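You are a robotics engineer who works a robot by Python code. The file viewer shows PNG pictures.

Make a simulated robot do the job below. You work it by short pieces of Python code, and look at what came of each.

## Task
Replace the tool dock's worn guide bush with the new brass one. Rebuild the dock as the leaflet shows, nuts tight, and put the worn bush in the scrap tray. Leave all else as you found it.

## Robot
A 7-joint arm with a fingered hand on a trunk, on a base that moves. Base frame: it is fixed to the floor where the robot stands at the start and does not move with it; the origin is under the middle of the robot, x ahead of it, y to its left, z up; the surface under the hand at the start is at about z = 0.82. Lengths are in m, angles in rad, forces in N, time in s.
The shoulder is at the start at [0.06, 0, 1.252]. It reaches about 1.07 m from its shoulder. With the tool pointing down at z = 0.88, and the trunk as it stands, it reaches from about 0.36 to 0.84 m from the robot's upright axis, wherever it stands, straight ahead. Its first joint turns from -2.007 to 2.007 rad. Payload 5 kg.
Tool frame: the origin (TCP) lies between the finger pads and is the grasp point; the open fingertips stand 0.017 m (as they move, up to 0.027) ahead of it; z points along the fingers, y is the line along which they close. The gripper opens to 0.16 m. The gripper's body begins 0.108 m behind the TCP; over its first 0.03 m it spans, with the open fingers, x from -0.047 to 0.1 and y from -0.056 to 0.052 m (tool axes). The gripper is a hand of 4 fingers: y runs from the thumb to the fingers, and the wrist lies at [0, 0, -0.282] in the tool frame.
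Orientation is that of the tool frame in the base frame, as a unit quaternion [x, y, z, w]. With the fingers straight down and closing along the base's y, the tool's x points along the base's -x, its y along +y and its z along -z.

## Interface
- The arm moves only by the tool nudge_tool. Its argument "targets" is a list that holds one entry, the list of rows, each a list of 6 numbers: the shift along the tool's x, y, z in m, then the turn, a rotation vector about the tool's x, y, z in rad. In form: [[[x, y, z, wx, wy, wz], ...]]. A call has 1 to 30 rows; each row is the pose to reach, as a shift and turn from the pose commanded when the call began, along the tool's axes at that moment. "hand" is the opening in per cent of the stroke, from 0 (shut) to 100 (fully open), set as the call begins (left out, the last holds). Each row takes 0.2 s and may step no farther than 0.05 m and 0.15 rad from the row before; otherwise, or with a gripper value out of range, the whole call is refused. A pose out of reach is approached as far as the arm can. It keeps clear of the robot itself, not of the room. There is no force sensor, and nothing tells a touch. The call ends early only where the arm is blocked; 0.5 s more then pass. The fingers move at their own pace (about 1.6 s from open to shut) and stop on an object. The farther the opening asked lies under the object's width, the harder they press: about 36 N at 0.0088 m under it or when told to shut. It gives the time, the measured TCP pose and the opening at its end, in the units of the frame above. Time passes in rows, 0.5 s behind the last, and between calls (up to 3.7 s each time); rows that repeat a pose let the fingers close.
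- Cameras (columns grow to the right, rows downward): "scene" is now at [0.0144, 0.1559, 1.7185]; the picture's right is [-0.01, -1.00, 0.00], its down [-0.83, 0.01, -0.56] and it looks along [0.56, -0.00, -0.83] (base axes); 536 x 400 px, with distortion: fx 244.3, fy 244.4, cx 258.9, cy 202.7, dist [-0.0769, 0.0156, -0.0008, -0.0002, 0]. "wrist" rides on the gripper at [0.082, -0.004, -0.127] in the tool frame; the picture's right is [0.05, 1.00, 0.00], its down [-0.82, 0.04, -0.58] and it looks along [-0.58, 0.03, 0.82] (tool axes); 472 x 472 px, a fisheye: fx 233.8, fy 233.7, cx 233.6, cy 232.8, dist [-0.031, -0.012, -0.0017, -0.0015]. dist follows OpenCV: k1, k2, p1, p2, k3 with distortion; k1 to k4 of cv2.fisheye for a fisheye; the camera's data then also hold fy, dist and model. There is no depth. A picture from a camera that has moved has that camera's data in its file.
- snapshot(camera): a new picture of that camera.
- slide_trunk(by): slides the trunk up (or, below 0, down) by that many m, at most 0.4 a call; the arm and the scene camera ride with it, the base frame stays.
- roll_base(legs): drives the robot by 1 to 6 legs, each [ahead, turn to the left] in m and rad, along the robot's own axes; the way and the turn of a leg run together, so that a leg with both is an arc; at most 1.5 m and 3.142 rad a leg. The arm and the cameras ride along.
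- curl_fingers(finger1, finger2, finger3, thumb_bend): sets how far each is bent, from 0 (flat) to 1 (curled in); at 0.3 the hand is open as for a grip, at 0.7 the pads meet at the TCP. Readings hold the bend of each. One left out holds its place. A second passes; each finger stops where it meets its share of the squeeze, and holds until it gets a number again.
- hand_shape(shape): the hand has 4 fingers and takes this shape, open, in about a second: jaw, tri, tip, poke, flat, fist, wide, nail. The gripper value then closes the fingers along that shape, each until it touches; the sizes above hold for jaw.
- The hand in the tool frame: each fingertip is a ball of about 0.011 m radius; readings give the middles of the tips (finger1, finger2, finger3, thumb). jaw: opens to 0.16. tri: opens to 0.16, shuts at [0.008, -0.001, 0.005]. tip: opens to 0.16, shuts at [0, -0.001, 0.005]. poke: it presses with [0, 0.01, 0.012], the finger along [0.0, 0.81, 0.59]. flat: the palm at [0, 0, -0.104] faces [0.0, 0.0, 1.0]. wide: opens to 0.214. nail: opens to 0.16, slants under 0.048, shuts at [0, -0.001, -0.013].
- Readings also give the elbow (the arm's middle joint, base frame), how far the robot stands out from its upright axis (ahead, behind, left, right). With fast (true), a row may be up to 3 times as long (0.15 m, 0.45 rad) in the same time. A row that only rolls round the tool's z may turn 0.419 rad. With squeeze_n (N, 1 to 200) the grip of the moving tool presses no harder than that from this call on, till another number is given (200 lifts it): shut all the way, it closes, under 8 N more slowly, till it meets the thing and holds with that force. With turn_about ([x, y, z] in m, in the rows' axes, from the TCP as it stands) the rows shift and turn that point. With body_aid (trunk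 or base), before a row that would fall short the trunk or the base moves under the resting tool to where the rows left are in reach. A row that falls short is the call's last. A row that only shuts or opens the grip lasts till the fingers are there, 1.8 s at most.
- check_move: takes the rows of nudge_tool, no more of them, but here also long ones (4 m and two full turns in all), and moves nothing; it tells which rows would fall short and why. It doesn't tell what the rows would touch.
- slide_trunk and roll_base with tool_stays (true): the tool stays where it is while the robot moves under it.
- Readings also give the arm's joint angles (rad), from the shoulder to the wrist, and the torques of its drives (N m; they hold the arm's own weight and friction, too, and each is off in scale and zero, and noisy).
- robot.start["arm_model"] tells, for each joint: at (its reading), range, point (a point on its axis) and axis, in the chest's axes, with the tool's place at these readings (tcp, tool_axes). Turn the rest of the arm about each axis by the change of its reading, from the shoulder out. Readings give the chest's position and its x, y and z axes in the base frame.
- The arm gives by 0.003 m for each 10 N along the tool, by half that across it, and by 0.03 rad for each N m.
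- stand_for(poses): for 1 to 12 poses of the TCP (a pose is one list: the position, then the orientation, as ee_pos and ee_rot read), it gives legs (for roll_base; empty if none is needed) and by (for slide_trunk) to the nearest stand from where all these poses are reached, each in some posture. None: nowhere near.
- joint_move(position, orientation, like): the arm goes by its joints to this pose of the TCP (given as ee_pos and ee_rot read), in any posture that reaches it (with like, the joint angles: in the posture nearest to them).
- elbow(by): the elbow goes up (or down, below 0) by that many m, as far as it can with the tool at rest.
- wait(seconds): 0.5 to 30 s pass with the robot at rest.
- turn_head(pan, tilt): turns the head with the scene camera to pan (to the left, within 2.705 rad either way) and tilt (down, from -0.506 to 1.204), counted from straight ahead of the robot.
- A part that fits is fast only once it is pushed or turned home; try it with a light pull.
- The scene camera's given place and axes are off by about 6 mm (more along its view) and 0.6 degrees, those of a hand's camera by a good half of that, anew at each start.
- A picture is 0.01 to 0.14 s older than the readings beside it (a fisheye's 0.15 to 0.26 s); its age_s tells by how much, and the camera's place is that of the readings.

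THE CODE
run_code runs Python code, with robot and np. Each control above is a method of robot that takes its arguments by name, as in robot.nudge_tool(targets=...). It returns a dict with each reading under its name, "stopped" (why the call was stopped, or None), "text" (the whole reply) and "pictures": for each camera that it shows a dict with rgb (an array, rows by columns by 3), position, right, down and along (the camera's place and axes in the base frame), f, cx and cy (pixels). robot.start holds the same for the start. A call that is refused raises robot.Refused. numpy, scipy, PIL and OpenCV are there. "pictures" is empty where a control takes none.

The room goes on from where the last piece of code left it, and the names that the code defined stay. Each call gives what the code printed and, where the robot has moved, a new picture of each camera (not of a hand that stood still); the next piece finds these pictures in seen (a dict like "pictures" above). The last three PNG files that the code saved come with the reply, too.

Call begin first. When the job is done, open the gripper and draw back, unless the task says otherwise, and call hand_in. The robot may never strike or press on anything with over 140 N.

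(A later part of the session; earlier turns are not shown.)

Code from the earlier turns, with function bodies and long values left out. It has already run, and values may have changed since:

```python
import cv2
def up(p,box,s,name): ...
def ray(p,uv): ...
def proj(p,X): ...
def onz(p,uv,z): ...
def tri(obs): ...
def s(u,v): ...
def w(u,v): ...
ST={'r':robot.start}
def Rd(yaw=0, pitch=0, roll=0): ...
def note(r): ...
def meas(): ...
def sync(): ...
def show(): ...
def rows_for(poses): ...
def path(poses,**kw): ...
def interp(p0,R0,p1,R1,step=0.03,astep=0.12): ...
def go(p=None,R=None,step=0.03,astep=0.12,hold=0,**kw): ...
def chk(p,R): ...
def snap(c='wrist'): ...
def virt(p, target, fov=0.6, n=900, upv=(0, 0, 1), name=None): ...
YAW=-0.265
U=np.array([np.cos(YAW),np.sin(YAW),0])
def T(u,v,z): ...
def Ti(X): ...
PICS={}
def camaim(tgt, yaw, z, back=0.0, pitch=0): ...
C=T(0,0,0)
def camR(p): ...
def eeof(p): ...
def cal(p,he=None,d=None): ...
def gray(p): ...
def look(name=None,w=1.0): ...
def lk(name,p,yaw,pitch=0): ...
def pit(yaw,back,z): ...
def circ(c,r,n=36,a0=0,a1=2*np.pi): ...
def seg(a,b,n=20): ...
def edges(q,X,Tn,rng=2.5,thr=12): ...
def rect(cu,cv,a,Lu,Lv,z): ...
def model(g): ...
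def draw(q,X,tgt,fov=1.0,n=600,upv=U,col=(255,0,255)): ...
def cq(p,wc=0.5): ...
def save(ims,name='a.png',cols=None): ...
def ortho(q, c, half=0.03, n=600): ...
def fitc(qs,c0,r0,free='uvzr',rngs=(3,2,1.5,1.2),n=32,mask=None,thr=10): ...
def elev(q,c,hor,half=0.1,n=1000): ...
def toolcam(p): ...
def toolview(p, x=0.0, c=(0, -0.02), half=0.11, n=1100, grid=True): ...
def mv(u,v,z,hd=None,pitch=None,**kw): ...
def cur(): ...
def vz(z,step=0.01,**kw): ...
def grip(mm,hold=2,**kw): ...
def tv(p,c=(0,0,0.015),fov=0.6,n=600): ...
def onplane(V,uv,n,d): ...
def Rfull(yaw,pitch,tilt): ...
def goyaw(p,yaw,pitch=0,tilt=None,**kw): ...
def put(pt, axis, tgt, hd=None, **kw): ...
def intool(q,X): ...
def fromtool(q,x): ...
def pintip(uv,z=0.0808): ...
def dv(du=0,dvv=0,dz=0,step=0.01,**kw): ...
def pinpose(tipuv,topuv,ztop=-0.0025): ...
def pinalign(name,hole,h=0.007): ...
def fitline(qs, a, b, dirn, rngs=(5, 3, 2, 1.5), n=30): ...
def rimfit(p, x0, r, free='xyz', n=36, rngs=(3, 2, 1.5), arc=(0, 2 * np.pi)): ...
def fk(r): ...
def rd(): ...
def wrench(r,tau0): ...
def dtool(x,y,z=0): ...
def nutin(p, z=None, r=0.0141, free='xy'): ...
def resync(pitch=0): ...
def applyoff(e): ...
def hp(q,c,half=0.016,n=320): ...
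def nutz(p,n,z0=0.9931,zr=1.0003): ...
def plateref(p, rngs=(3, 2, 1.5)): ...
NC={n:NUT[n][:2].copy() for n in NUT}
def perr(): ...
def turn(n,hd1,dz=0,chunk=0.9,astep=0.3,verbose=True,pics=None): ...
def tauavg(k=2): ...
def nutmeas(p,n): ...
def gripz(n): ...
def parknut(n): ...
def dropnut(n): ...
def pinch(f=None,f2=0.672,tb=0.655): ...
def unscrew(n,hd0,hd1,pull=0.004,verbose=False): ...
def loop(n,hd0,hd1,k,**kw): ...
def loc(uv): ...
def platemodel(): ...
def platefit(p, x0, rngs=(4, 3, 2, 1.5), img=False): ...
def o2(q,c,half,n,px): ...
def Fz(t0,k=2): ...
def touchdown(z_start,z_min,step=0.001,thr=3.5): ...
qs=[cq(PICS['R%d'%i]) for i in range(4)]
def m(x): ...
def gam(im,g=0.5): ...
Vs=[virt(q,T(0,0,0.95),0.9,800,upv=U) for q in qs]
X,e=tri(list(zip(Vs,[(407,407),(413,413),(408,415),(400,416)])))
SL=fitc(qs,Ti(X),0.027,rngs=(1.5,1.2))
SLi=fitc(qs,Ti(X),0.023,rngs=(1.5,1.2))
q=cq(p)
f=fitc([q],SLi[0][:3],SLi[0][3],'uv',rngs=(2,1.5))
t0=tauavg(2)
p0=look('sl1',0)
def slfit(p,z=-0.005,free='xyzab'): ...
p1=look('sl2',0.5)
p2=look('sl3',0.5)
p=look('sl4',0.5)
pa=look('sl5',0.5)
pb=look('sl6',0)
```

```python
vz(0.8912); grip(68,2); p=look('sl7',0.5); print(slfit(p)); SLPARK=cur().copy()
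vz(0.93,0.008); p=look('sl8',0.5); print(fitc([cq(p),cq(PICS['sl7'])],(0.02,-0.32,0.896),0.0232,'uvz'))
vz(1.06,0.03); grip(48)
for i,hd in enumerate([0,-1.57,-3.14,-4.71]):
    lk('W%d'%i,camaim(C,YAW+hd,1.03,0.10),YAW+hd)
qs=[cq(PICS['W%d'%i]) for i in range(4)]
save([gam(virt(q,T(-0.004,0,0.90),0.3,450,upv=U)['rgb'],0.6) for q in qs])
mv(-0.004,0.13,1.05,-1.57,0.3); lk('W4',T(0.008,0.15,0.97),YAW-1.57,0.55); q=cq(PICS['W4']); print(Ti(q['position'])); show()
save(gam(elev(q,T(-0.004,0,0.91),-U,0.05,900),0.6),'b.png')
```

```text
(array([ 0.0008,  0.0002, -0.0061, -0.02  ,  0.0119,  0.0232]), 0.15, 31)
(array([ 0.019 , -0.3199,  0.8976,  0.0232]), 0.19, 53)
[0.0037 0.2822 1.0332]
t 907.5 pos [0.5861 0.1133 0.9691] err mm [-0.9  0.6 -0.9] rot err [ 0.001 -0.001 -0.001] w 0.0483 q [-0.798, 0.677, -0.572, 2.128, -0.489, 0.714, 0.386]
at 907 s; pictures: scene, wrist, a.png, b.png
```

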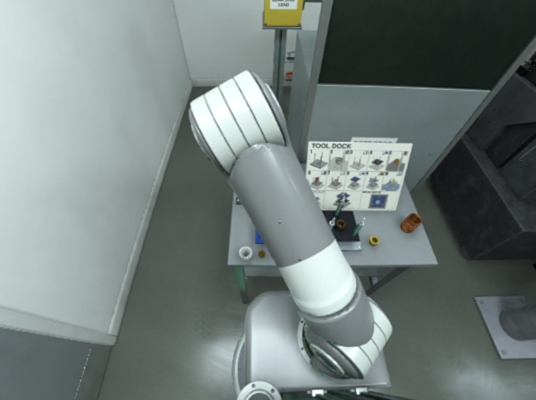

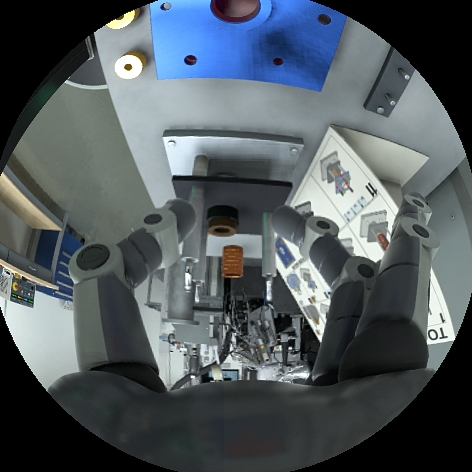

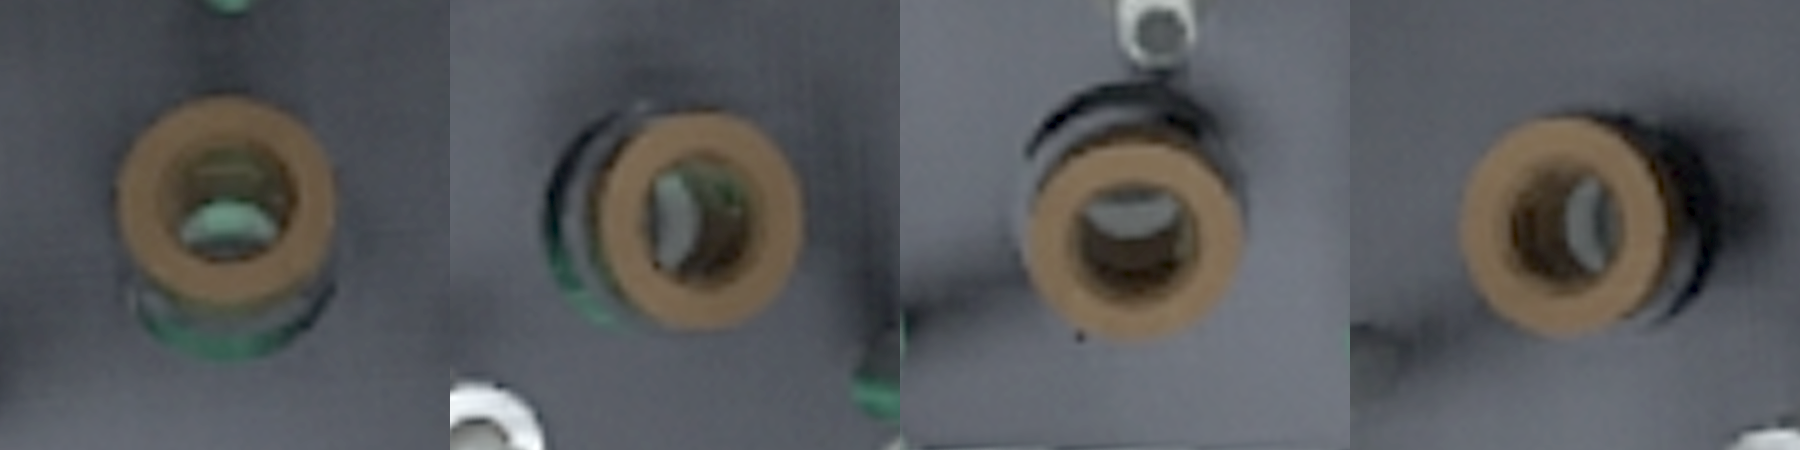

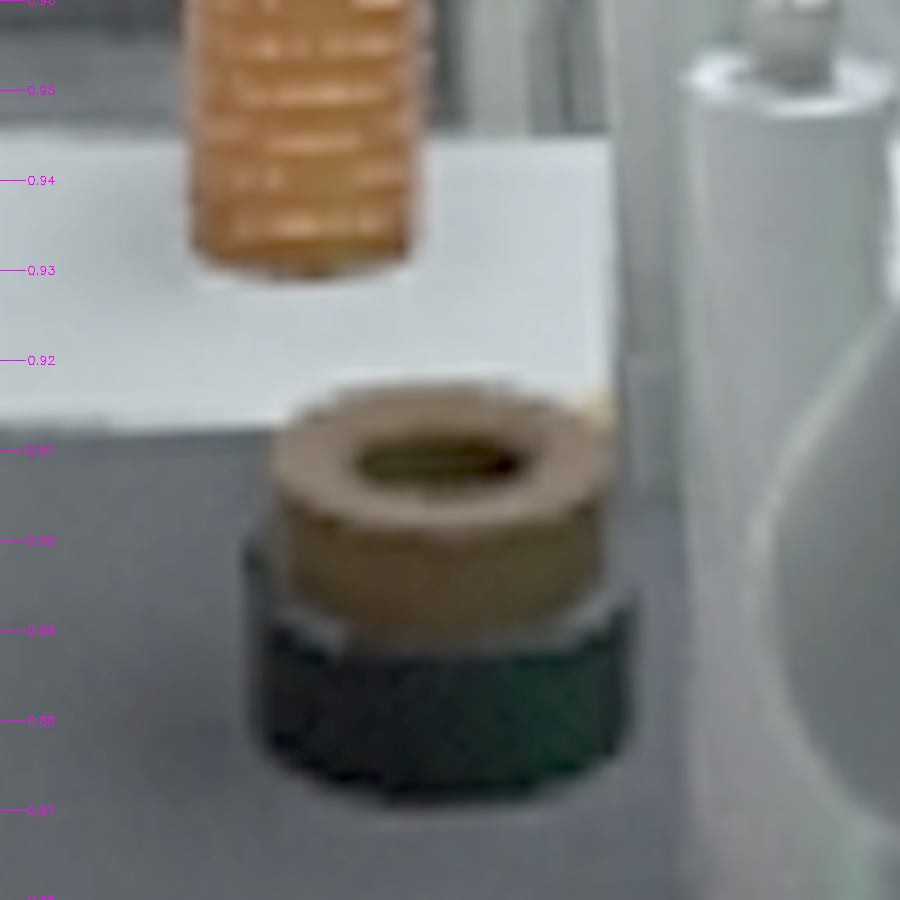

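```python
WB=fitc(qs,(-0.004,-0.001,0.910),0.019,thr=5); print(WB,fitc(qs,WB[0][:3],0.012,thr=5))
q=toolcam(PICS['F'])
print('finger1 joints',onplane(q,(425,235),(1,0,0),0.040),onplane(q,(423,204),(1,0,0),0.039))
def caps(w,bend=0.0):
    k=(w-0.024)/(0.146-0.024); L=lambda a,b:np.array(a)*(1-k)+np.array(b)*k; P=lambda x,a:np.array([x,a[0],a[1]])
    f=[(0.040,-0.107),L((0.057,-0.0506),(0.075,-0.060)),L((0.0417,-0.0127),(0.083,-0.02)),L((0.022,0.006),(0.084,0.006))]
    t=[(-0.040,-0.107),L((-0.059,-0.051),(-0.074,-0.0595)),L((-0.036,-0.015),(-0.0865,-0.018)),L((-0.025,0.004),(-0.0855,0.004))]
    b=bend/0.3; M=lambda a,c:np.array(a)*(1-b)+np.array(c)*b
    s_=[(0.040,-0.107),M((0.081,-0.064),(0.077,-0.061)),M((0.108,-0.034),(0.088,-0.02)),M((0.125,-0.015),(0.091,0.006))]
    out=[]
    for nm,x,ch,rs in [('mid',0,f,(.0135,.013,.0115)),('thumb',0,t,(.016,.016,.014)),('f1',0.03,s_,(.0135,.013,.0115)),('f3',-0.03,s_,(.0135,.013,.0115))]:
        for i in range(3): out+=[(nm,P(x,ch[i])*(1-a)+P(x,ch[i+1])*a,rs[i]) for a in np.linspace(0,1,12)]
        out.append((nm,P(x,ch[0]),0.016))
    for x in np.linspace(-0.047,0.1,30):
        for y in np.linspace(-0.056,0.052,22): out.append(('palm',np.array([x,y,-0.104 if abs(x)<0.03 and abs(y)<0.03 else -0.108]),0.0))
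    return out
def clear(cp,hd,pitch,zb):
    R=Rd(YAW+hd,pitch); tcp=T(*WB[0][:2],zb)-R.apply([0,0,0.005]); Pw=Ti(tcp+R.apply(np.array([c[1] for c in cp]))); rs=np.array([c[2] for c in cp]); best=np.full(len(cp),9.)
    for n in NC:
        d=np.linalg.norm(Pw[:,:2]-NC[n],axis=1)
        for r,zt in [(0.004,1.001),(0.0095,0.9686)]:
            best=np.minimum(best,np.hypot(np.maximum(d-r,0),np.maximum(Pw[:,2]-zt,0))-rs)
    nm=np.array([c[0] for c in cp]); return {k:round(best[nm==k].min()*1000,1) for k in ['mid','thumb','f1','f3','palm']}
cps=[caps(0.048,0),caps(0.034,0.13)]; resu=[]
for hd in np.arange(-5.4,0.5,0.03):
    for pitch in np.arange(-0.3,0.31,0.05):
        cs=[clear(cp,hd,pitch,0.907) for cp in cps]; resu.append((min(min(c.values()) for c in cs),round(hd,2),round(pitch,2),cs))
resu.sort(key=lambda a:-a[0]); seen_=[]
for r in resu:
    if all(abs(r[1]-h)>0.3 for h in seen_): seen_.append(r[1]); print(r)
    if len(seen_)>=7: break
```

```text
(array([-0.0033, -0.0011,  0.9112,  0.019 ]), 0.25, 128) (array([-0.0033, -0.0011,  0.9112,  0.0121]), 0.28, 119)
finger1 joints [ 0.04    0.0824 -0.0628] [ 0.039   0.1167 -0.0261]
(np.float64(7.7), np.float64(-3.09), np.float64(0.2), [{'mid': np.float64(16.6), 'thumb': np.float64(8.2), 'f1': np.float64(18.9), 'f3': np.float64(8.1), 'palm': np.float64(8.0)}, {'mid': np.float64(16.9), 'thumb': np.float64(10.1), 'f1': np.float64(18.9), 'f3': np.float64(7.7), 'palm': np.float64(8.0)}])
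(np.float64(7.7), np.float64(-0.09), np.float64(-0.2), [{'mid': np.float64(16.9), 'thumb': np.float64(7.8), 'f1': np.float64(8.0), 'f3': np.float64(17.8), 'palm': np.float64(8.2)}, {'mid': np.float64(17.3), 'thumb': np.float64(9.6), 'f1': np.float64(7.7), 'f3': np.float64(17.8), 'palm': np.float64(8.2)}])
(np.float64(7.6), np.float64(-2.19), np.float64(-0.2), [{'mid': np.float64(16.4), 'thumb': np.float64(7.6), 'f1': np.float64(8.2), 'f3': np.float64(18.8), 'palm': np.float64(7.9)}, {'mid': np.float64(16.6), 'thumb': np.float64(9.5), 'f1': np.float64(7.7), 'f3': np.float64(18.8), 'palm': np.float64(7.9)}])
(np.float64(6.9), np.float64(-5.19), np.float64(0.2), [{'mid': np.float64(16.3), 'thumb': np.float64(7.5), 'f1': np.float64(18.2), 'f3': np.float64(7.3), 'palm': np.float64(8.0)}, {'mid': np.float64(16.8), 'thumb': np.float64(9.3), 'f1': np.float64(18.2), 'f3': np.float64(6.9), 'palm': np.float64(8.0)}])
(np.float64(6.6), np.float64(-0.99), np.float64(0.2), [{'mid': np.float64(15.5), 'thumb': np.float64(6.6), 'f1': np.float64(18.6), 'f3': np.float64(7.0), 'palm': np.float64(7.9)}, {'mid': np.float64(15.7), 'thumb': np.float64(8.5), 'f1': np.float64(18.6), 'f3': np.float64(6.6), 'palm': np.float64(7.9)}])
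(np.float64(5.8), np.float64(-4.29), np.float64(-0.2), [{'mid': np.float64(16.2), 'thumb': np.float64(5.8), 'f1': np.float64(7.5), 'f3': np.float64(17.8), 'palm': np.float64(7.6)}, {'mid': np.float64(16.5), 'thumb': np.float64(7.7), 'f1': np.float64(7.2), 'f3': np.float64(17.8), 'palm': np.float64(7.6)}])
(np.float64(-1.3), np.float64(-1.89), np.float64(-0.3), [{'mid': np.float64(3.3), 'thumb': np.float64(19.9), 'f1': np.float64(-0.8), 'f3': np.float64(34.6), 'palm': np.float64(2.2)}, {'mid': np.float64(5.1), 'thumb': np.float64(19.9), 'f1': np.float64(-1.3), 'f3': np.float64(34.6), 'palm': np.float64(2.2)}])
at 907 s; pictures: none, as the robot has not moved
```

```python
PP=np.array([0,0,0.005])
def at(u,v,zb,hd,pitch,**kw): return goyaw(T(u,v,zb)-Rfull(YAW+hd,pitch,ST['tilt']).apply(PP),YAW+hd,pitch,**kw)
def pinchpt(q): return fromtool(q,PP)
vz(1.07,0.03); at(*WB[0][:2],1.05,-0.09,-0.2); grip(48); vz(1.0,0.02); p=look('w0'); q=cq(p); show()
f=fitc([q],WB[0][:3],0.019,'uv',thr=5); print(f,pinchpt(q))
t0=tauavg(2); ps=[p]
for z in (0.96,0.94,0.925):
    vz(z,0.008); print(z,Fz(t0,1),perr(),ST['r']['bend']); ps.append(look(None,0))
q=cq(ps[-1]); f=fitc([q],WB[0][:3],0.019,'uv',thr=5); print(f,pinchpt(q))
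save([cv2.resize(x['rgb'][::-1,::-1],None,fx=2,fy=2,interpolation=cv2.INTER_CUBIC) for x in ps[-2:]])
```

```text
t 914.4 pos [ 0.5377 -0.0314  0.9995] err mm [ 0.3 -0.9 -0.5] rot err [0.005 0.001 0.001] w 0.0483 q [0.175, 0.55, -0.213, 1.948, -0.187, 0.995, -2.169]
(array([-0.0039, -0.0008,  0.9112,  0.019 ]), 0.15, 32) [-0.0033 -0.0013  0.9947]
0.96 [ 1.6  0.1 -0. ] [ 0.7 -0.1  0.3] [0.03, 0.58, 0.03, 0.58]
0.94 [ 3.   0.5 -1. ] [0.3 0.4 0.1] [0.03, 0.58, 0.03, 0.58]
0.925 [ 3.2  0.  -0.5] [ 0.7  0.7 -1.6] [0.03, 0.58, 0.03, 0.58]
(array([-0.004 , -0.0004,  0.9112,  0.019 ]), 0.1, 32) [-0.0036 -0.0007  0.9208]
at 920 s; pictures: scene, wrist, a.png
```

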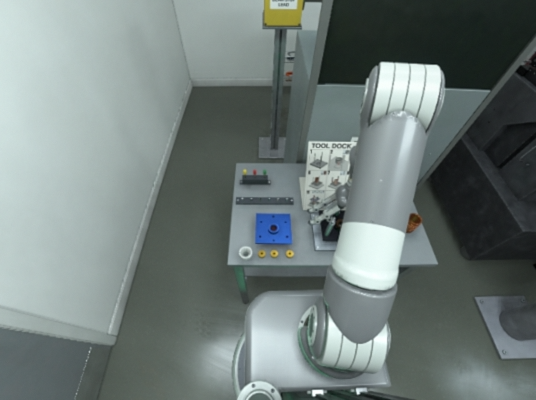

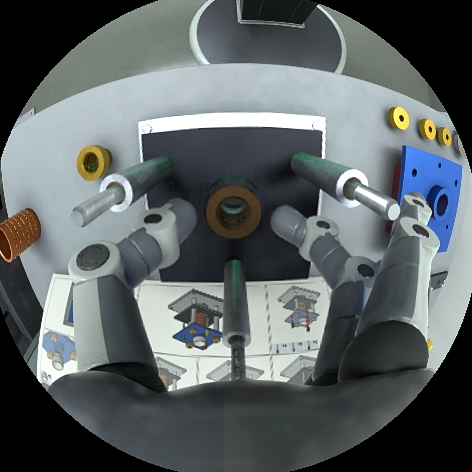

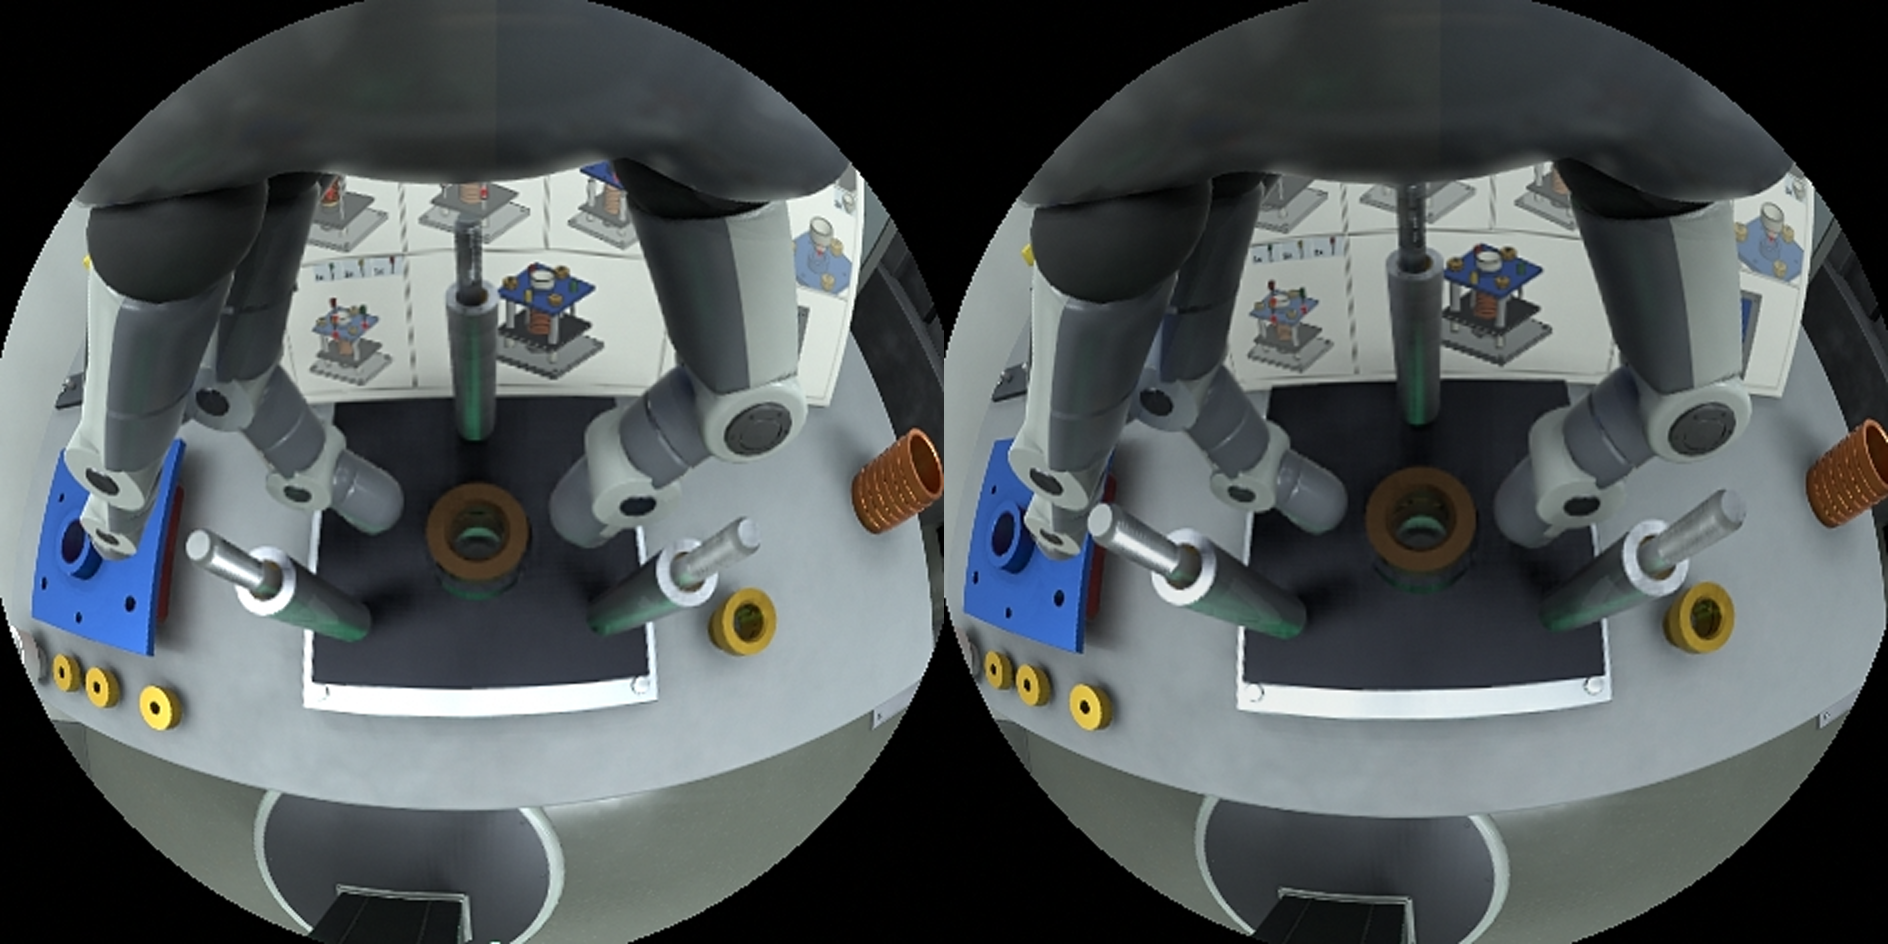

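```python
dv(-0.0004,0.0003); t0=tauavg(2)
for z in (0.919,0.915,0.9115):
    vz(z,0.003); F=Fz(t0); print(z,F,perr(),ST['r']['bend'])
    assert F[2]<5
p0=look('w1',0)
def bfit(p,z=0.0005,free='xyzab',r=0.019): return rimfit(p,(-0.001,0,z,0,0.2*SG),r,free,rngs=(3,2,1.5,1.2))
SG=np.sign((Rd(0,-0.2).inv()*Rd(0,0)).as_rotvec()[1]); print(SG,bfit(p0))
grip(0,2,squeeze_n=10); rd(); note(robot.curl_fingers(finger1=0,finger3=0)); rd(); p1=look('w2',0.5); print(bfit(p1),Fz(t0,1),perr())
dv(dz=0.006,step=0.002); p2=look('w3',0.5); print(bfit(p2),Fz(t0,1),perr()); rd()
save([gam(tv(x,(0,0,0.01),0.7,600)['rgb'],0.7) for x in (p0,p1,p2)])
```

```text
0.919 [ 0.2 -0.2  0. ] [1.1 1.1 0.9] [0.03, 0.58, 0.03, 0.58]
0.915 [ 0.6 -0.3 -0.8] [-0.7  0.4  1. ] [0.03, 0.58, 0.03, 0.58]
0.9115 [ 0.4 -0.6 -0.7] [ 0.4 -0.8  0.8] [0.03, 0.58, 0.03, 0.58]
-1.0 (array([ 0.0005,  0.0001,  0.0008,  0.0082, -0.1982,  0.019 ]), 0.11, 36)
  t 928.7 w 0.0351 bend [0.18, 0.62, 0.19, 0.62] tips [[0.0298, 0.1059, -0.0005], [0.0004, 0.0269, 0.0062], [-0.0296, 0.1041, 0.0], [0.0003, -0.0278, 0.0046]] tau [0.4, -23.76, -2.34, -6.4, -0.05, 0.61, -0.06]
  t 929.6 w 0.1331 bend [0.09, 0.62, 0.11, 0.62] tips [[0.0298, 0.1159, -0.0078], [0.0004, 0.0269, 0.0062], [-0.0295, 0.1153, -0.0069], [0.0003, -0.0278, 0.0046]] tau [-0.04, -24.01, -2.89, -6.76, -0.1, 0.6, 0.02]
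(array([ 0.0002,  0.0009,  0.0009,  0.0057, -0.2112,  0.019 ]), 0.1, 32) [ 0.1  0.1 -1. ] [ 0.4 -0.8  1.1]
(array([ 0.0001,  0.001 ,  0.0011,  0.0189, -0.2139,  0.019 ]), 0.09, 32) [ 0.1  0.6 -0.2] [ 0.7 -0.4  0.7]
  t 932.5 w 0.135 bend [0.08, 0.62, 0.09, 0.62] tips [[0.0309, 0.1185, -0.0089], [0.0004, 0.0269, 0.0062], [-0.0299, 0.117, -0.008], [0.0003, -0.0278, 0.0046]] tau [-0.76, -23.32, -2.02, -6.66, 0.01, 0.61, 0.11]
at 933 s; pictures: scene, wrist, a.png
```

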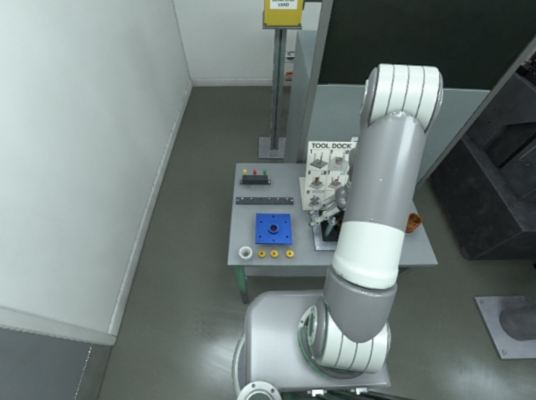

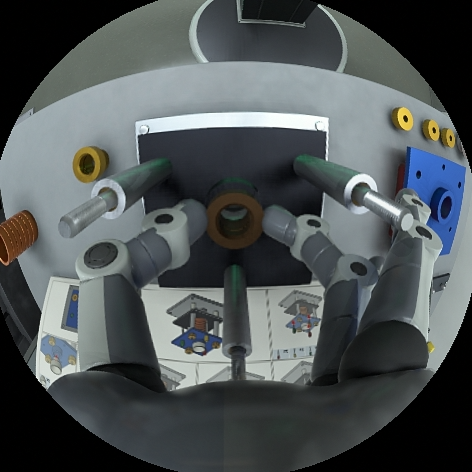

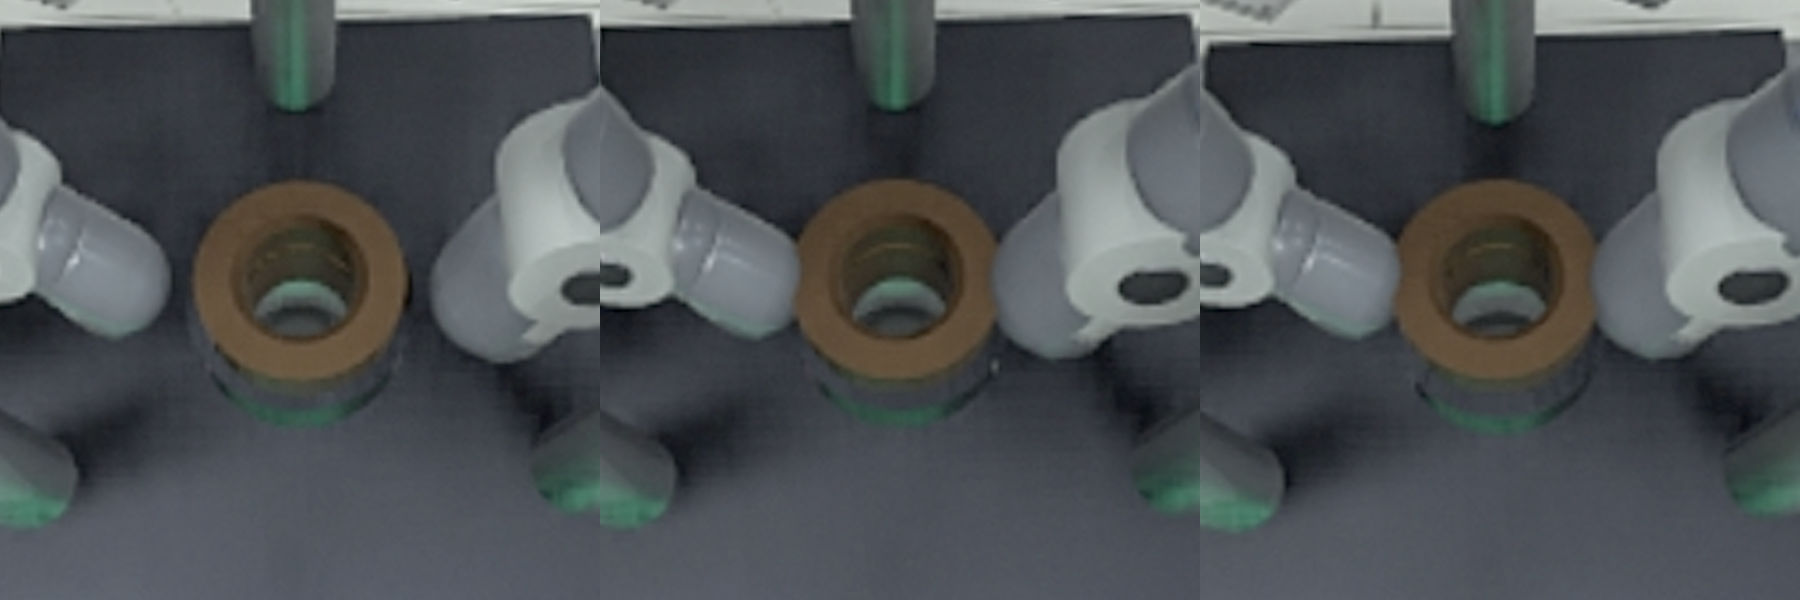

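```python
SEAT0=cur().copy(); SEAT0[2]=0.9115
dv(dz=0.025,step=0.004); p=look('w4',0.5); print(bfit(p),perr()); vz(0.98,0.01); pa=look('w5',0.5); vz(1.065,0.015); pb=look('w6',0.5); print(bfit(pb))
mv(0.02,0.25,1.065); mv(0.095,0.385,1.0); vz(0.87,0.02); pc=look('w7',0.5); print(bfit(pc)); show()
touchdown(0.856,0.848,thr=3); pd=look('w8',0)
save([gam(tv(x,(0,0,0.02),0.8,450)['rgb'],0.7) for x in (p,pa,pc,pd)])
```

```text
(array([-0.0001,  0.001 ,  0.0015,  0.0274, -0.2281,  0.019 ]), 0.13, 31) [0.5 0.3 0.4]
(array([ 0.0001,  0.001 ,  0.0014,  0.0312, -0.208 ,  0.019 ]), 0.14, 26)
(array([ 0.0025, -0.0002,  0.0011, -0.2777, -0.5612,  0.019 ]), 0.12, 33)
t 944.6 pos [0.7327 0.3173 0.8679] err mm [ 0.2  0.6 -2.1] rot err [ 0.001 -0.001 -0.001] w 0.1346 q [-0.38, 0.974, -0.03, 1.529, -0.103, 0.962, -1.489]
  z 0.8550 [-0.3  0.3 -0.8] [ 0.4  2.  -0.3]
  z 0.8540 [-0.3 -0.1 -0.6] [1.  0.8 0.2]
  z 0.8530 [-0.3 -0.1 -0.7] [0.4 1.7 0.1]
  z 0.8520 [-0.7  0.7 -0.3] [ 0.2  0.1 -0.4]
  z 0.8510 [-0.9  0.6  2. ] [-1.2  0.2 -0.6]
  z 0.8500 [-0.9  0.6  3.3] [-0.8  0.2 -1.3]
at 956 s; pictures: scene, wrist, a.png
```

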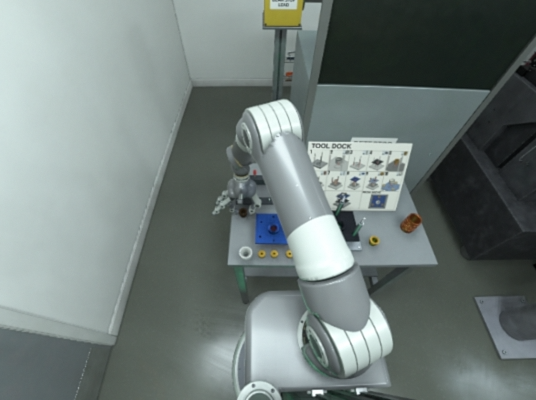

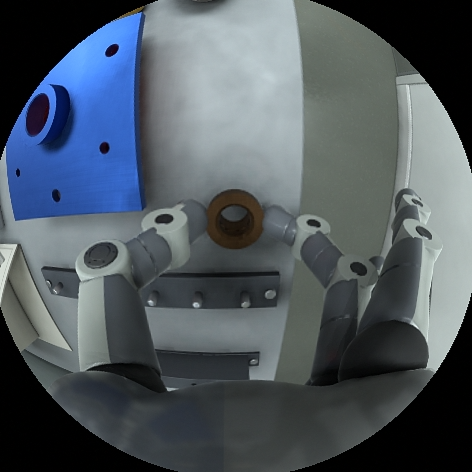

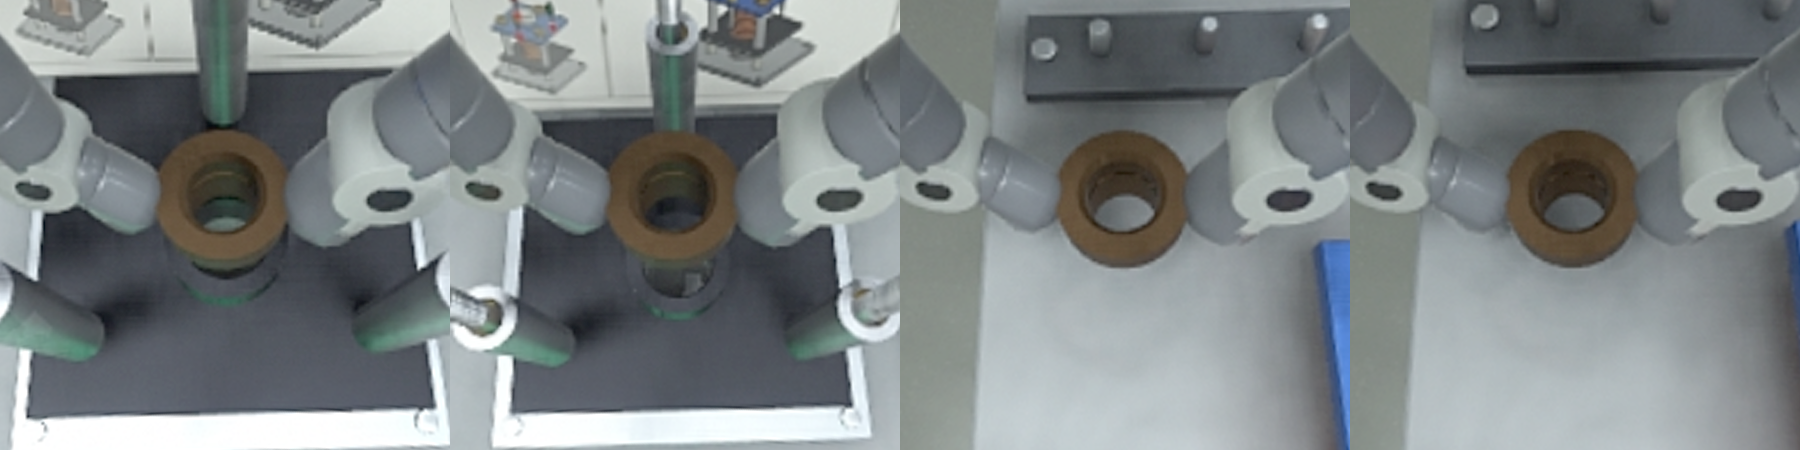

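```python
vz(0.8515); grip(48,2); p=look('w9',0.5); vz(0.89,0.008); p2=look('w10',0.5); WBP=fitc([cq(p),cq(p2)],(0.095,0.385,0.851),0.012,'uv',thr=5); print(WBP); vz(1.06,0.03)
def capsB(w,b):
    cp=caps(w,b)
    for z in (-0.138,-0.16):
        for x in np.linspace(-0.047,0.1,12):
            for y in np.linspace(-0.056,0.052,8): cp.append(('palm',np.array([x,y,z]),0.0))
    for z in np.linspace(-0.14,-0.28,8): cp.append(('palm',np.array([0,0,z]),0.055))
    return cp
def boxd(P,c,h): return np.linalg.norm(np.maximum(abs(P-np.array(c))-np.array(h),0),axis=1)
def clear2(cp,pos,hd,pitch):
    R=Rd(YAW+hd,pitch); tcp=T(*pos)-R.apply([0,0,0.005]); Pw=Ti(tcp+R.apply(np.array([c[1] for c in cp]))); rs=np.array([c[2] for c in cp]); best=np.full(len(cp),9.)
    for c,r,zt in [(NC[n],r,zt) for n in NC for r,zt in [(0.004,1.001),(0.0095,0.9686)]]+[(np.array([0.019,-0.32]),0.028,0.898)]:
        d=np.linalg.norm(Pw[:,:2]-c,axis=1); best=np.minimum(best,np.hypot(np.maximum(d-r,0),np.maximum(Pw[:,2]-zt,0))-rs)
    best=np.minimum(best,boxd(Pw,(0.005,-0.001,0.879),(0.071,0.074,0.004))-rs); best=np.minimum(best,boxd(Pw,(0.005,-0.001,0.827),(0.092,0.098,0.009))-rs)
    best=np.minimum(best,((0.116+(Pw[:,2]-0.822)*0.543)-Pw[:,0])*0.88-rs)
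    nm=np.array([c[0] for c in cp]); return {k:float(round(best[nm==k].min()*1000)) for k in ['mid','thumb','f1','f3','palm']}
cp=capsB(0.048,0.1)
for hd in np.arange(-5.4,0.5,0.3): print(round(hd,1),clear2(cp,(-0.0477,-0.1477,0.847),hd,-0.2))
```

```text
(array([0.095 , 0.3853, 0.851 , 0.012 ]), 0.55, 51)
-5.4 {'mid': 17.0, 'thumb': 59.0, 'f1': 60.0, 'f3': 5.0, 'palm': 0.0}
-5.1 {'mid': 25.0, 'thumb': 50.0, 'f1': 74.0, 'f3': 17.0, 'palm': 5.0}
-4.8 {'mid': 35.0, 'thumb': 39.0, 'f1': 85.0, 'f3': 35.0, 'palm': 3.0}
-4.5 {'mid': 45.0, 'thumb': 28.0, 'f1': 94.0, 'f3': 55.0, 'palm': 6.0}
-4.2 {'mid': 55.0, 'thumb': 19.0, 'f1': 102.0, 'f3': 74.0, 'palm': 0.0}
-3.9 {'mid': 63.0, 'thumb': 11.0, 'f1': 105.0, 'f3': 90.0, 'palm': 11.0}
-3.6 {'mid': 69.0, 'thumb': 4.0, 'f1': 70.0, 'f3': 102.0, 'palm': 24.0}
-3.3 {'mid': 72.0, 'thumb': 1.0, 'f1': 41.0, 'f3': 94.0, 'palm': 29.0}
-3.0 {'mid': 72.0, 'thumb': 3.0, 'f1': 28.0, 'f3': 60.0, 'palm': 26.0}
-2.7 {'mid': 69.0, 'thumb': 6.0, 'f1': 42.0, 'f3': 34.0, 'palm': 15.0}
-2.4 {'mid': 63.0, 'thumb': 11.0, 'f1': 68.0, 'f3': 29.0, 'palm': 1.0}
-2.1 {'mid': 55.0, 'thumb': 19.0, 'f1': 55.0, 'f3': 49.0, 'palm': 7.0}
-1.8 {'mid': 46.0, 'thumb': 28.0, 'f1': 45.0, 'f3': 57.0, 'palm': 13.0}
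-1.5 {'mid': 36.0, 'thumb': 39.0, 'f1': 21.0, 'f3': 46.0, 'palm': 12.0}
-1.2 {'mid': 26.0, 'thumb': 49.0, 'f1': -2.0, 'f3': 30.0, 'palm': 4.0}
-0.9 {'mid': 18.0, 'thumb': 59.0, 'f1': -12.0, 'f3': 7.0, 'palm': 9.0}
-0.6 {'mid': 11.0, 'thumb': 66.0, 'f1': -12.0, 'f3': -3.0, 'palm': 23.0}
-0.3 {'mid': 7.0, 'thumb': 71.0, 'f1': -13.0, 'f3': -13.0, 'palm': 32.0}
-0.0 {'mid': 4.0, 'thumb': 72.0, 'f1': -7.0, 'f3': -13.0, 'palm': 32.0}
0.3 {'mid': 4.0, 'thumb': 71.0, 'f1': 19.0, 'f3': -14.0, 'palm': 25.0}
at 962 s; pictures: scene, wrist
```

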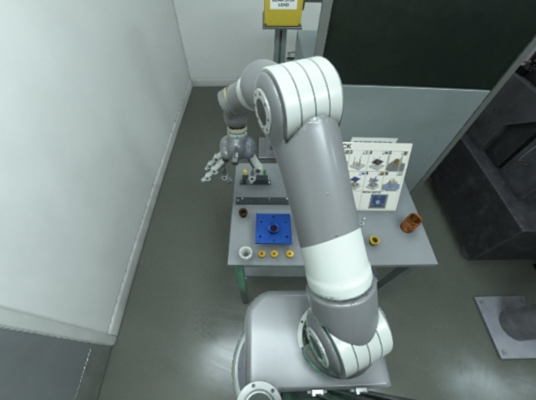

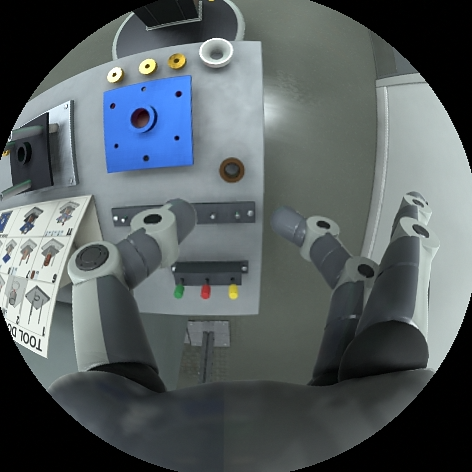

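```python
for i,hd in enumerate([-0.09,-1.0,-2.2]):
    lk('X%d'%i,camaim(C,YAW+hd,1.035,0.085),YAW+hd,0)
qs=[cq(PICS['X%d'%i]) for i in range(3)]
def gq(q): q=dict(q); q['rgb']=gam(q['rgb'],0.6); return q
qg=[gq(q) for q in qs]
SB=fitc(qg,(-0.0035,-0.001,0.899),0.015,thr=4,rngs=(2,1.5)); SO=fitc(qg,(-0.0035,-0.001,0.899),0.022,thr=4,rngs=(2,1.5)); print(SB,SO)
save([draw(q,np.vstack([circ(T(*SB[0][:3]),SB[0][3],16)[0],circ(T(*SO[0][:3]),SO[0][3],16)[0]]),T(*SB[0][:3]),0.25,500) for q in qg])
NB=np.array([-0.0477,-0.1477,0.8512])
vz(1.06); at(*NB[:2],1.05,-1.65,-0.2); t0=tauavg(1)
for z in (0.95,0.90,0.875):
    vz(z,0.015); print(z,Fz(t0,1),perr())
p=look('nb0',0.5); q=cq(p); f=fitc([q],NB,0.019,'uv'); print(f,pinchpt(q))
```

```text
(array([-0.0036, -0.0009,  0.8983,  0.0156]), 0.19, 93) (array([-0.0035, -0.001 ,  0.8979,  0.0221]), 0.19, 71)
0.95 [ 2.5 -3.1 -4.3] [1.3 0.3 0.3]
0.9 [ 3.5 -3.3 -5.3] [ 1.1 -0.2 -0.7]
0.875 [ 3.7 -3.9 -6.1] [-0.9 -0.1 -0.7]
(array([-0.0486, -0.1475,  0.8512,  0.019 ]), 0.22, 32) [-0.048  -0.1483  0.8702]
at 981 s; pictures: scene, wrist, a.png
```

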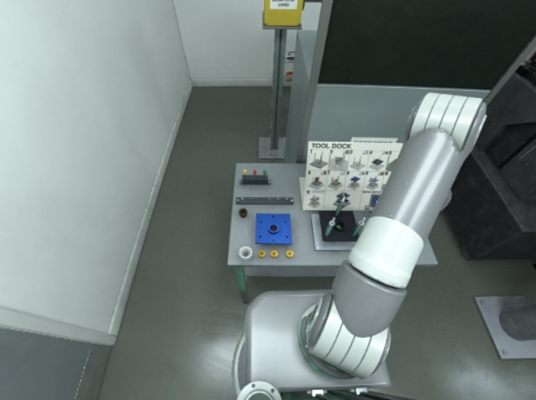

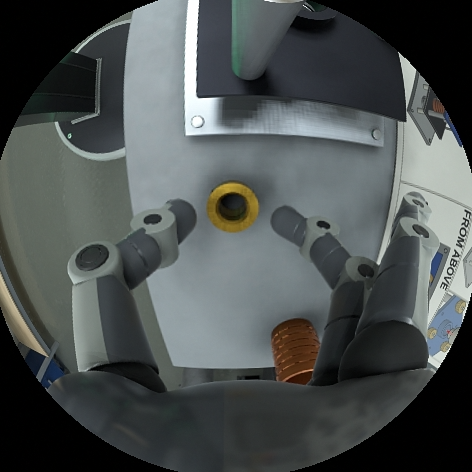

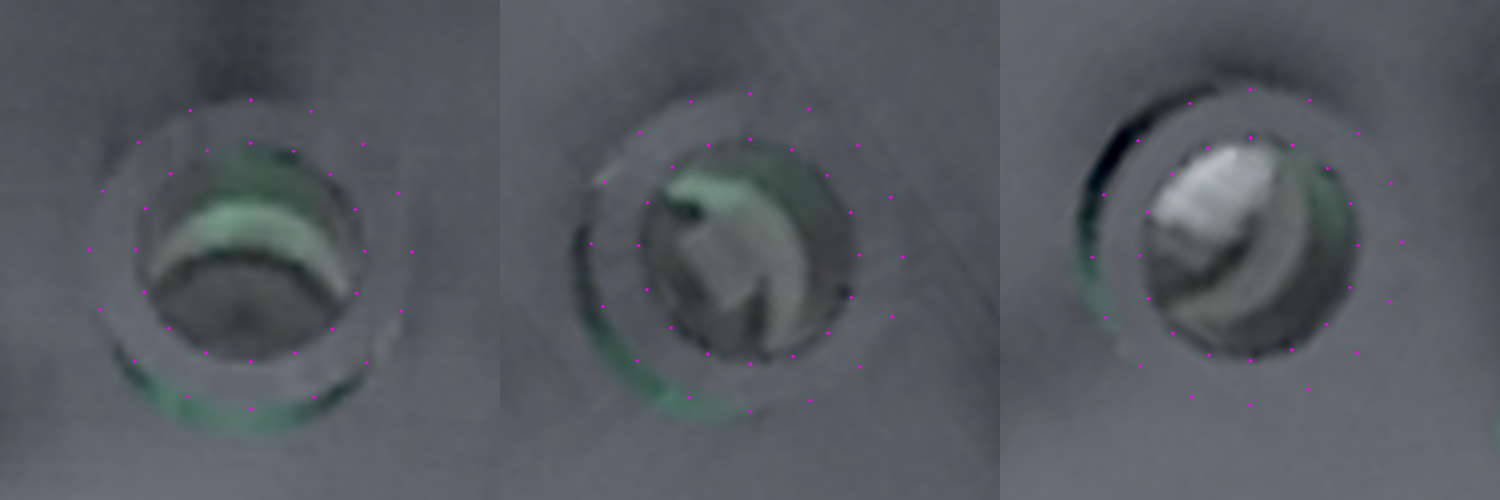

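```python
dv(-0.0006,0.0007); vz(0.868); t0=tauavg(2)
for z in (0.86,0.8515):
    vz(z,0.004); F=Fz(t0); print(z,F,perr()); assert np.abs(F).max()<5
p0=look('nb1',0); print(bfit(p0))
grip(0,2,squeeze_n=12); rd(); note(robot.curl_fingers(finger1=0,finger3=0)); rd(); p1=look('nb2',0.5); print(bfit(p1))
dv(dz=0.008,step=0.003); p2=look('nb3',1.0); print(bfit(p2),Fz(t0,1),perr()); rd()
save([tv(x,(0,0,0.01),0.7,600)['rgb'] for x in (p0,p1,p2)])
```

```text
0.86 [-0.2 -0.3  0.2] [-0.8 -1.3  0.3]
0.8515 [-0.  -0.3 -0. ] [-0.1 -0.5 -0.2]
(array([ 0.0003,  0.    ,  0.0017,  0.0068, -0.1997,  0.019 ]), 0.09, 36)
  t 988.9 w 0.0341 bend [0.19, 0.62, 0.18, 0.61] tips [[0.0302, 0.1055, 0.0], [0.0009, 0.0264, 0.0057], [-0.0305, 0.1051, -0.0011], [-0.0003, -0.0288, 0.004]] tau [0.34, -25.62, -3.88, -6.11, 0.17, 0.61, 0.13]
  t 989.9 w 0.1346 bend [0.09, 0.62, 0.08, 0.61] tips [[0.0299, 0.1164, -0.0086], [0.0009, 0.0264, 0.0057], [-0.03, 0.1163, -0.0087], [-0.0003, -0.0288, 0.004]] tau [-0.74, -25.65, -4.72, -7.03, 0.11, 0.55, 0.08]
(array([ 0.0001,  0.0003,  0.0014,  0.019 , -0.1947,  0.019 ]), 0.13, 33)
(array([ 0.0001,  0.0003,  0.0014,  0.0171, -0.1996,  0.019 ]), 0.16, 33) [-0.6  0.1 -0.5] [1.2 0.1 0. ]
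  t 992.8 w 0.1352 bend [0.08, 0.62, 0.08, 0.61] tips [[0.0296, 0.1184, -0.0089], [0.0009, 0.0264, 0.0057], [-0.0298, 0.1185, -0.0097], [-0.0003, -0.0288, 0.004]] tau [0.15, -25.04, -4.35, -6.74, 0.09, 0.54, -0.04]
at 993 s; pictures: scene, wrist, a.png
```

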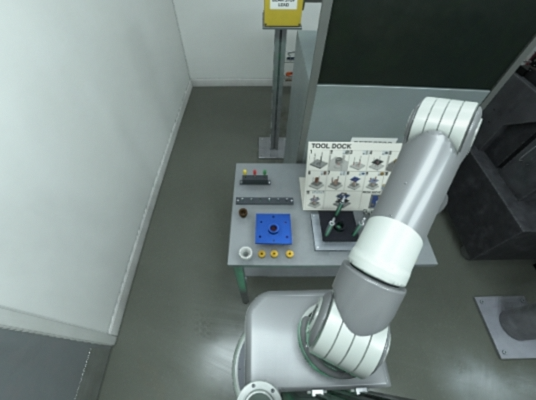

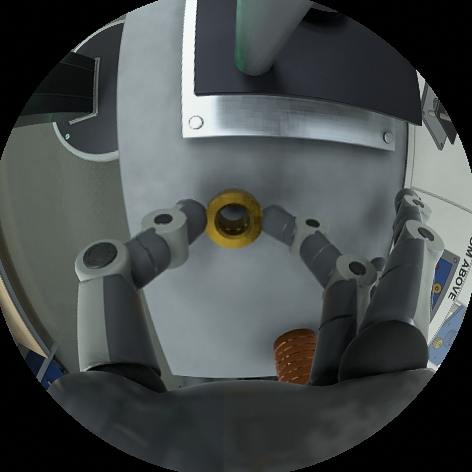

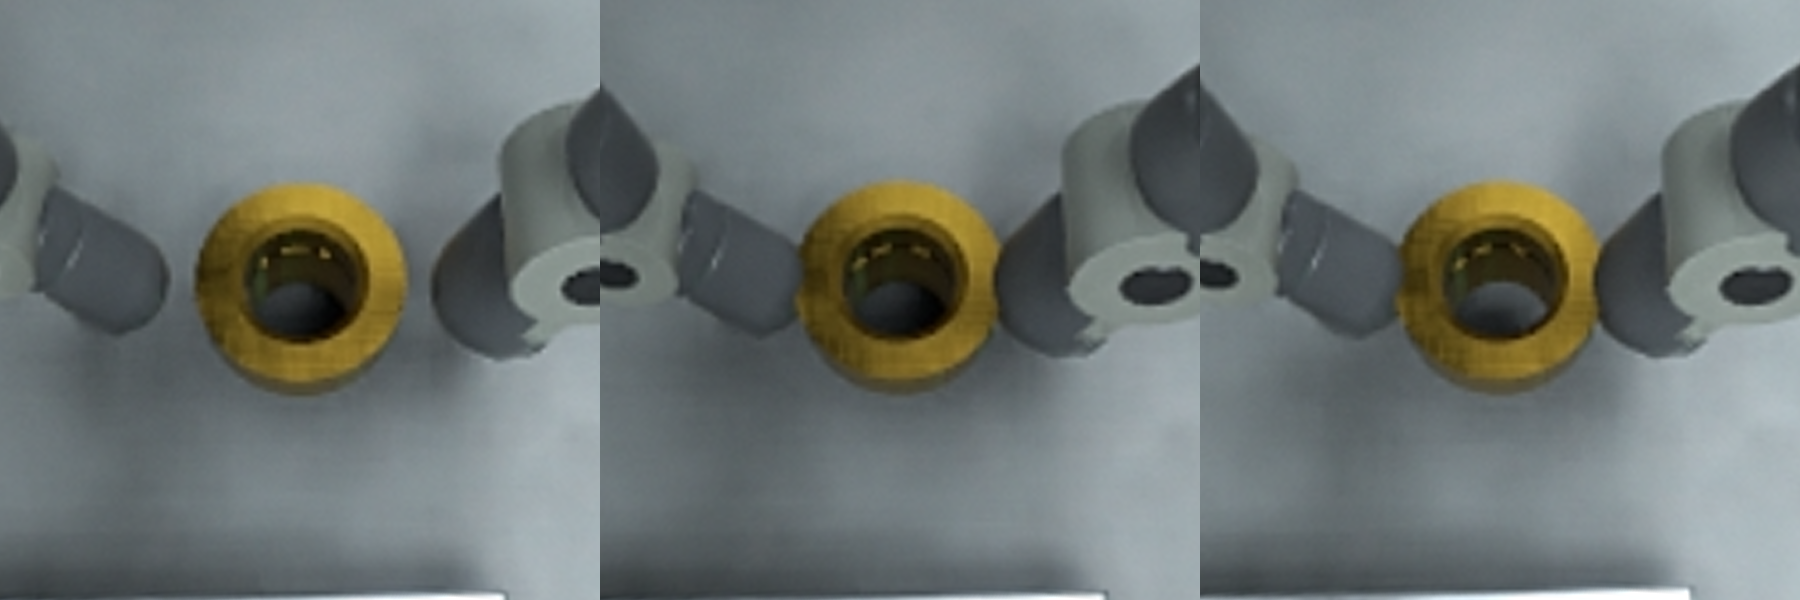

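```python
vz(0.90,0.01); vz(1.065,0.025); mv(SEAT0[0]-0.0004,SEAT0[1],1.065,-0.09,-0.2); vz(0.985,0.015); p=look('nb4'); q=gq(cq(p)); b=bfit(p); print(b); show()
f=fitc([q],SB[0][:3],0.0156,'uv',thr=4,rngs=(2,1.5),mask=lambda q,X:Ti(X)[:,0]<0.003); f2=fitc([q],SO[0][:3],0.0221,'uv',thr=4,rngs=(2,1.5),mask=lambda q,X:Ti(X)[:,0]<0.003); print(f,f2,fromtool(q,b[0][:3]))
qo=gq(cq(PICS['w5'])); print('at removal',fitc([qo],SB[0][:3],0.0156,'uv',thr=4,rngs=(2,1.5),mask=lambda q,X:Ti(X)[:,0]<0.003),fromtool(qo,(0,0.001,0.0014)))
save([draw(q,np.vstack([circ(T(*f[0][:3]),0.0156,16)[0],circ(T(*f2[0][:3]),0.0221,16)[0]]),T(*SB[0][:2],0.93),0.5,700)])
```

```text
(array([-0.0001,  0.0004,  0.0016,  0.0507, -0.208 ,  0.019 ]), 0.17, 33)
t 1001.5 pos [ 0.537  -0.0283  0.9842] err mm [ 0.3  1.7 -0.8] rot err [ 0.001 -0.001 -0.001] w 0.1352 q [0.188, 0.574, -0.192, 1.958, -0.18, 0.948, -2.143]
(array([-0.0028, -0.0008,  0.8983,  0.0156]), 0.16, 17) (array([-0.0023, -0.0008,  0.8979,  0.0221]), 0.23, 19) [-0.0033 -0.0003  0.9833]
at removal (array([-0.0035, -0.0009,  0.8983,  0.0156]), 0.21, 17) [-0.0032  0.0003  0.979 ]
at 1002 s; pictures: scene, wrist, a.png
```

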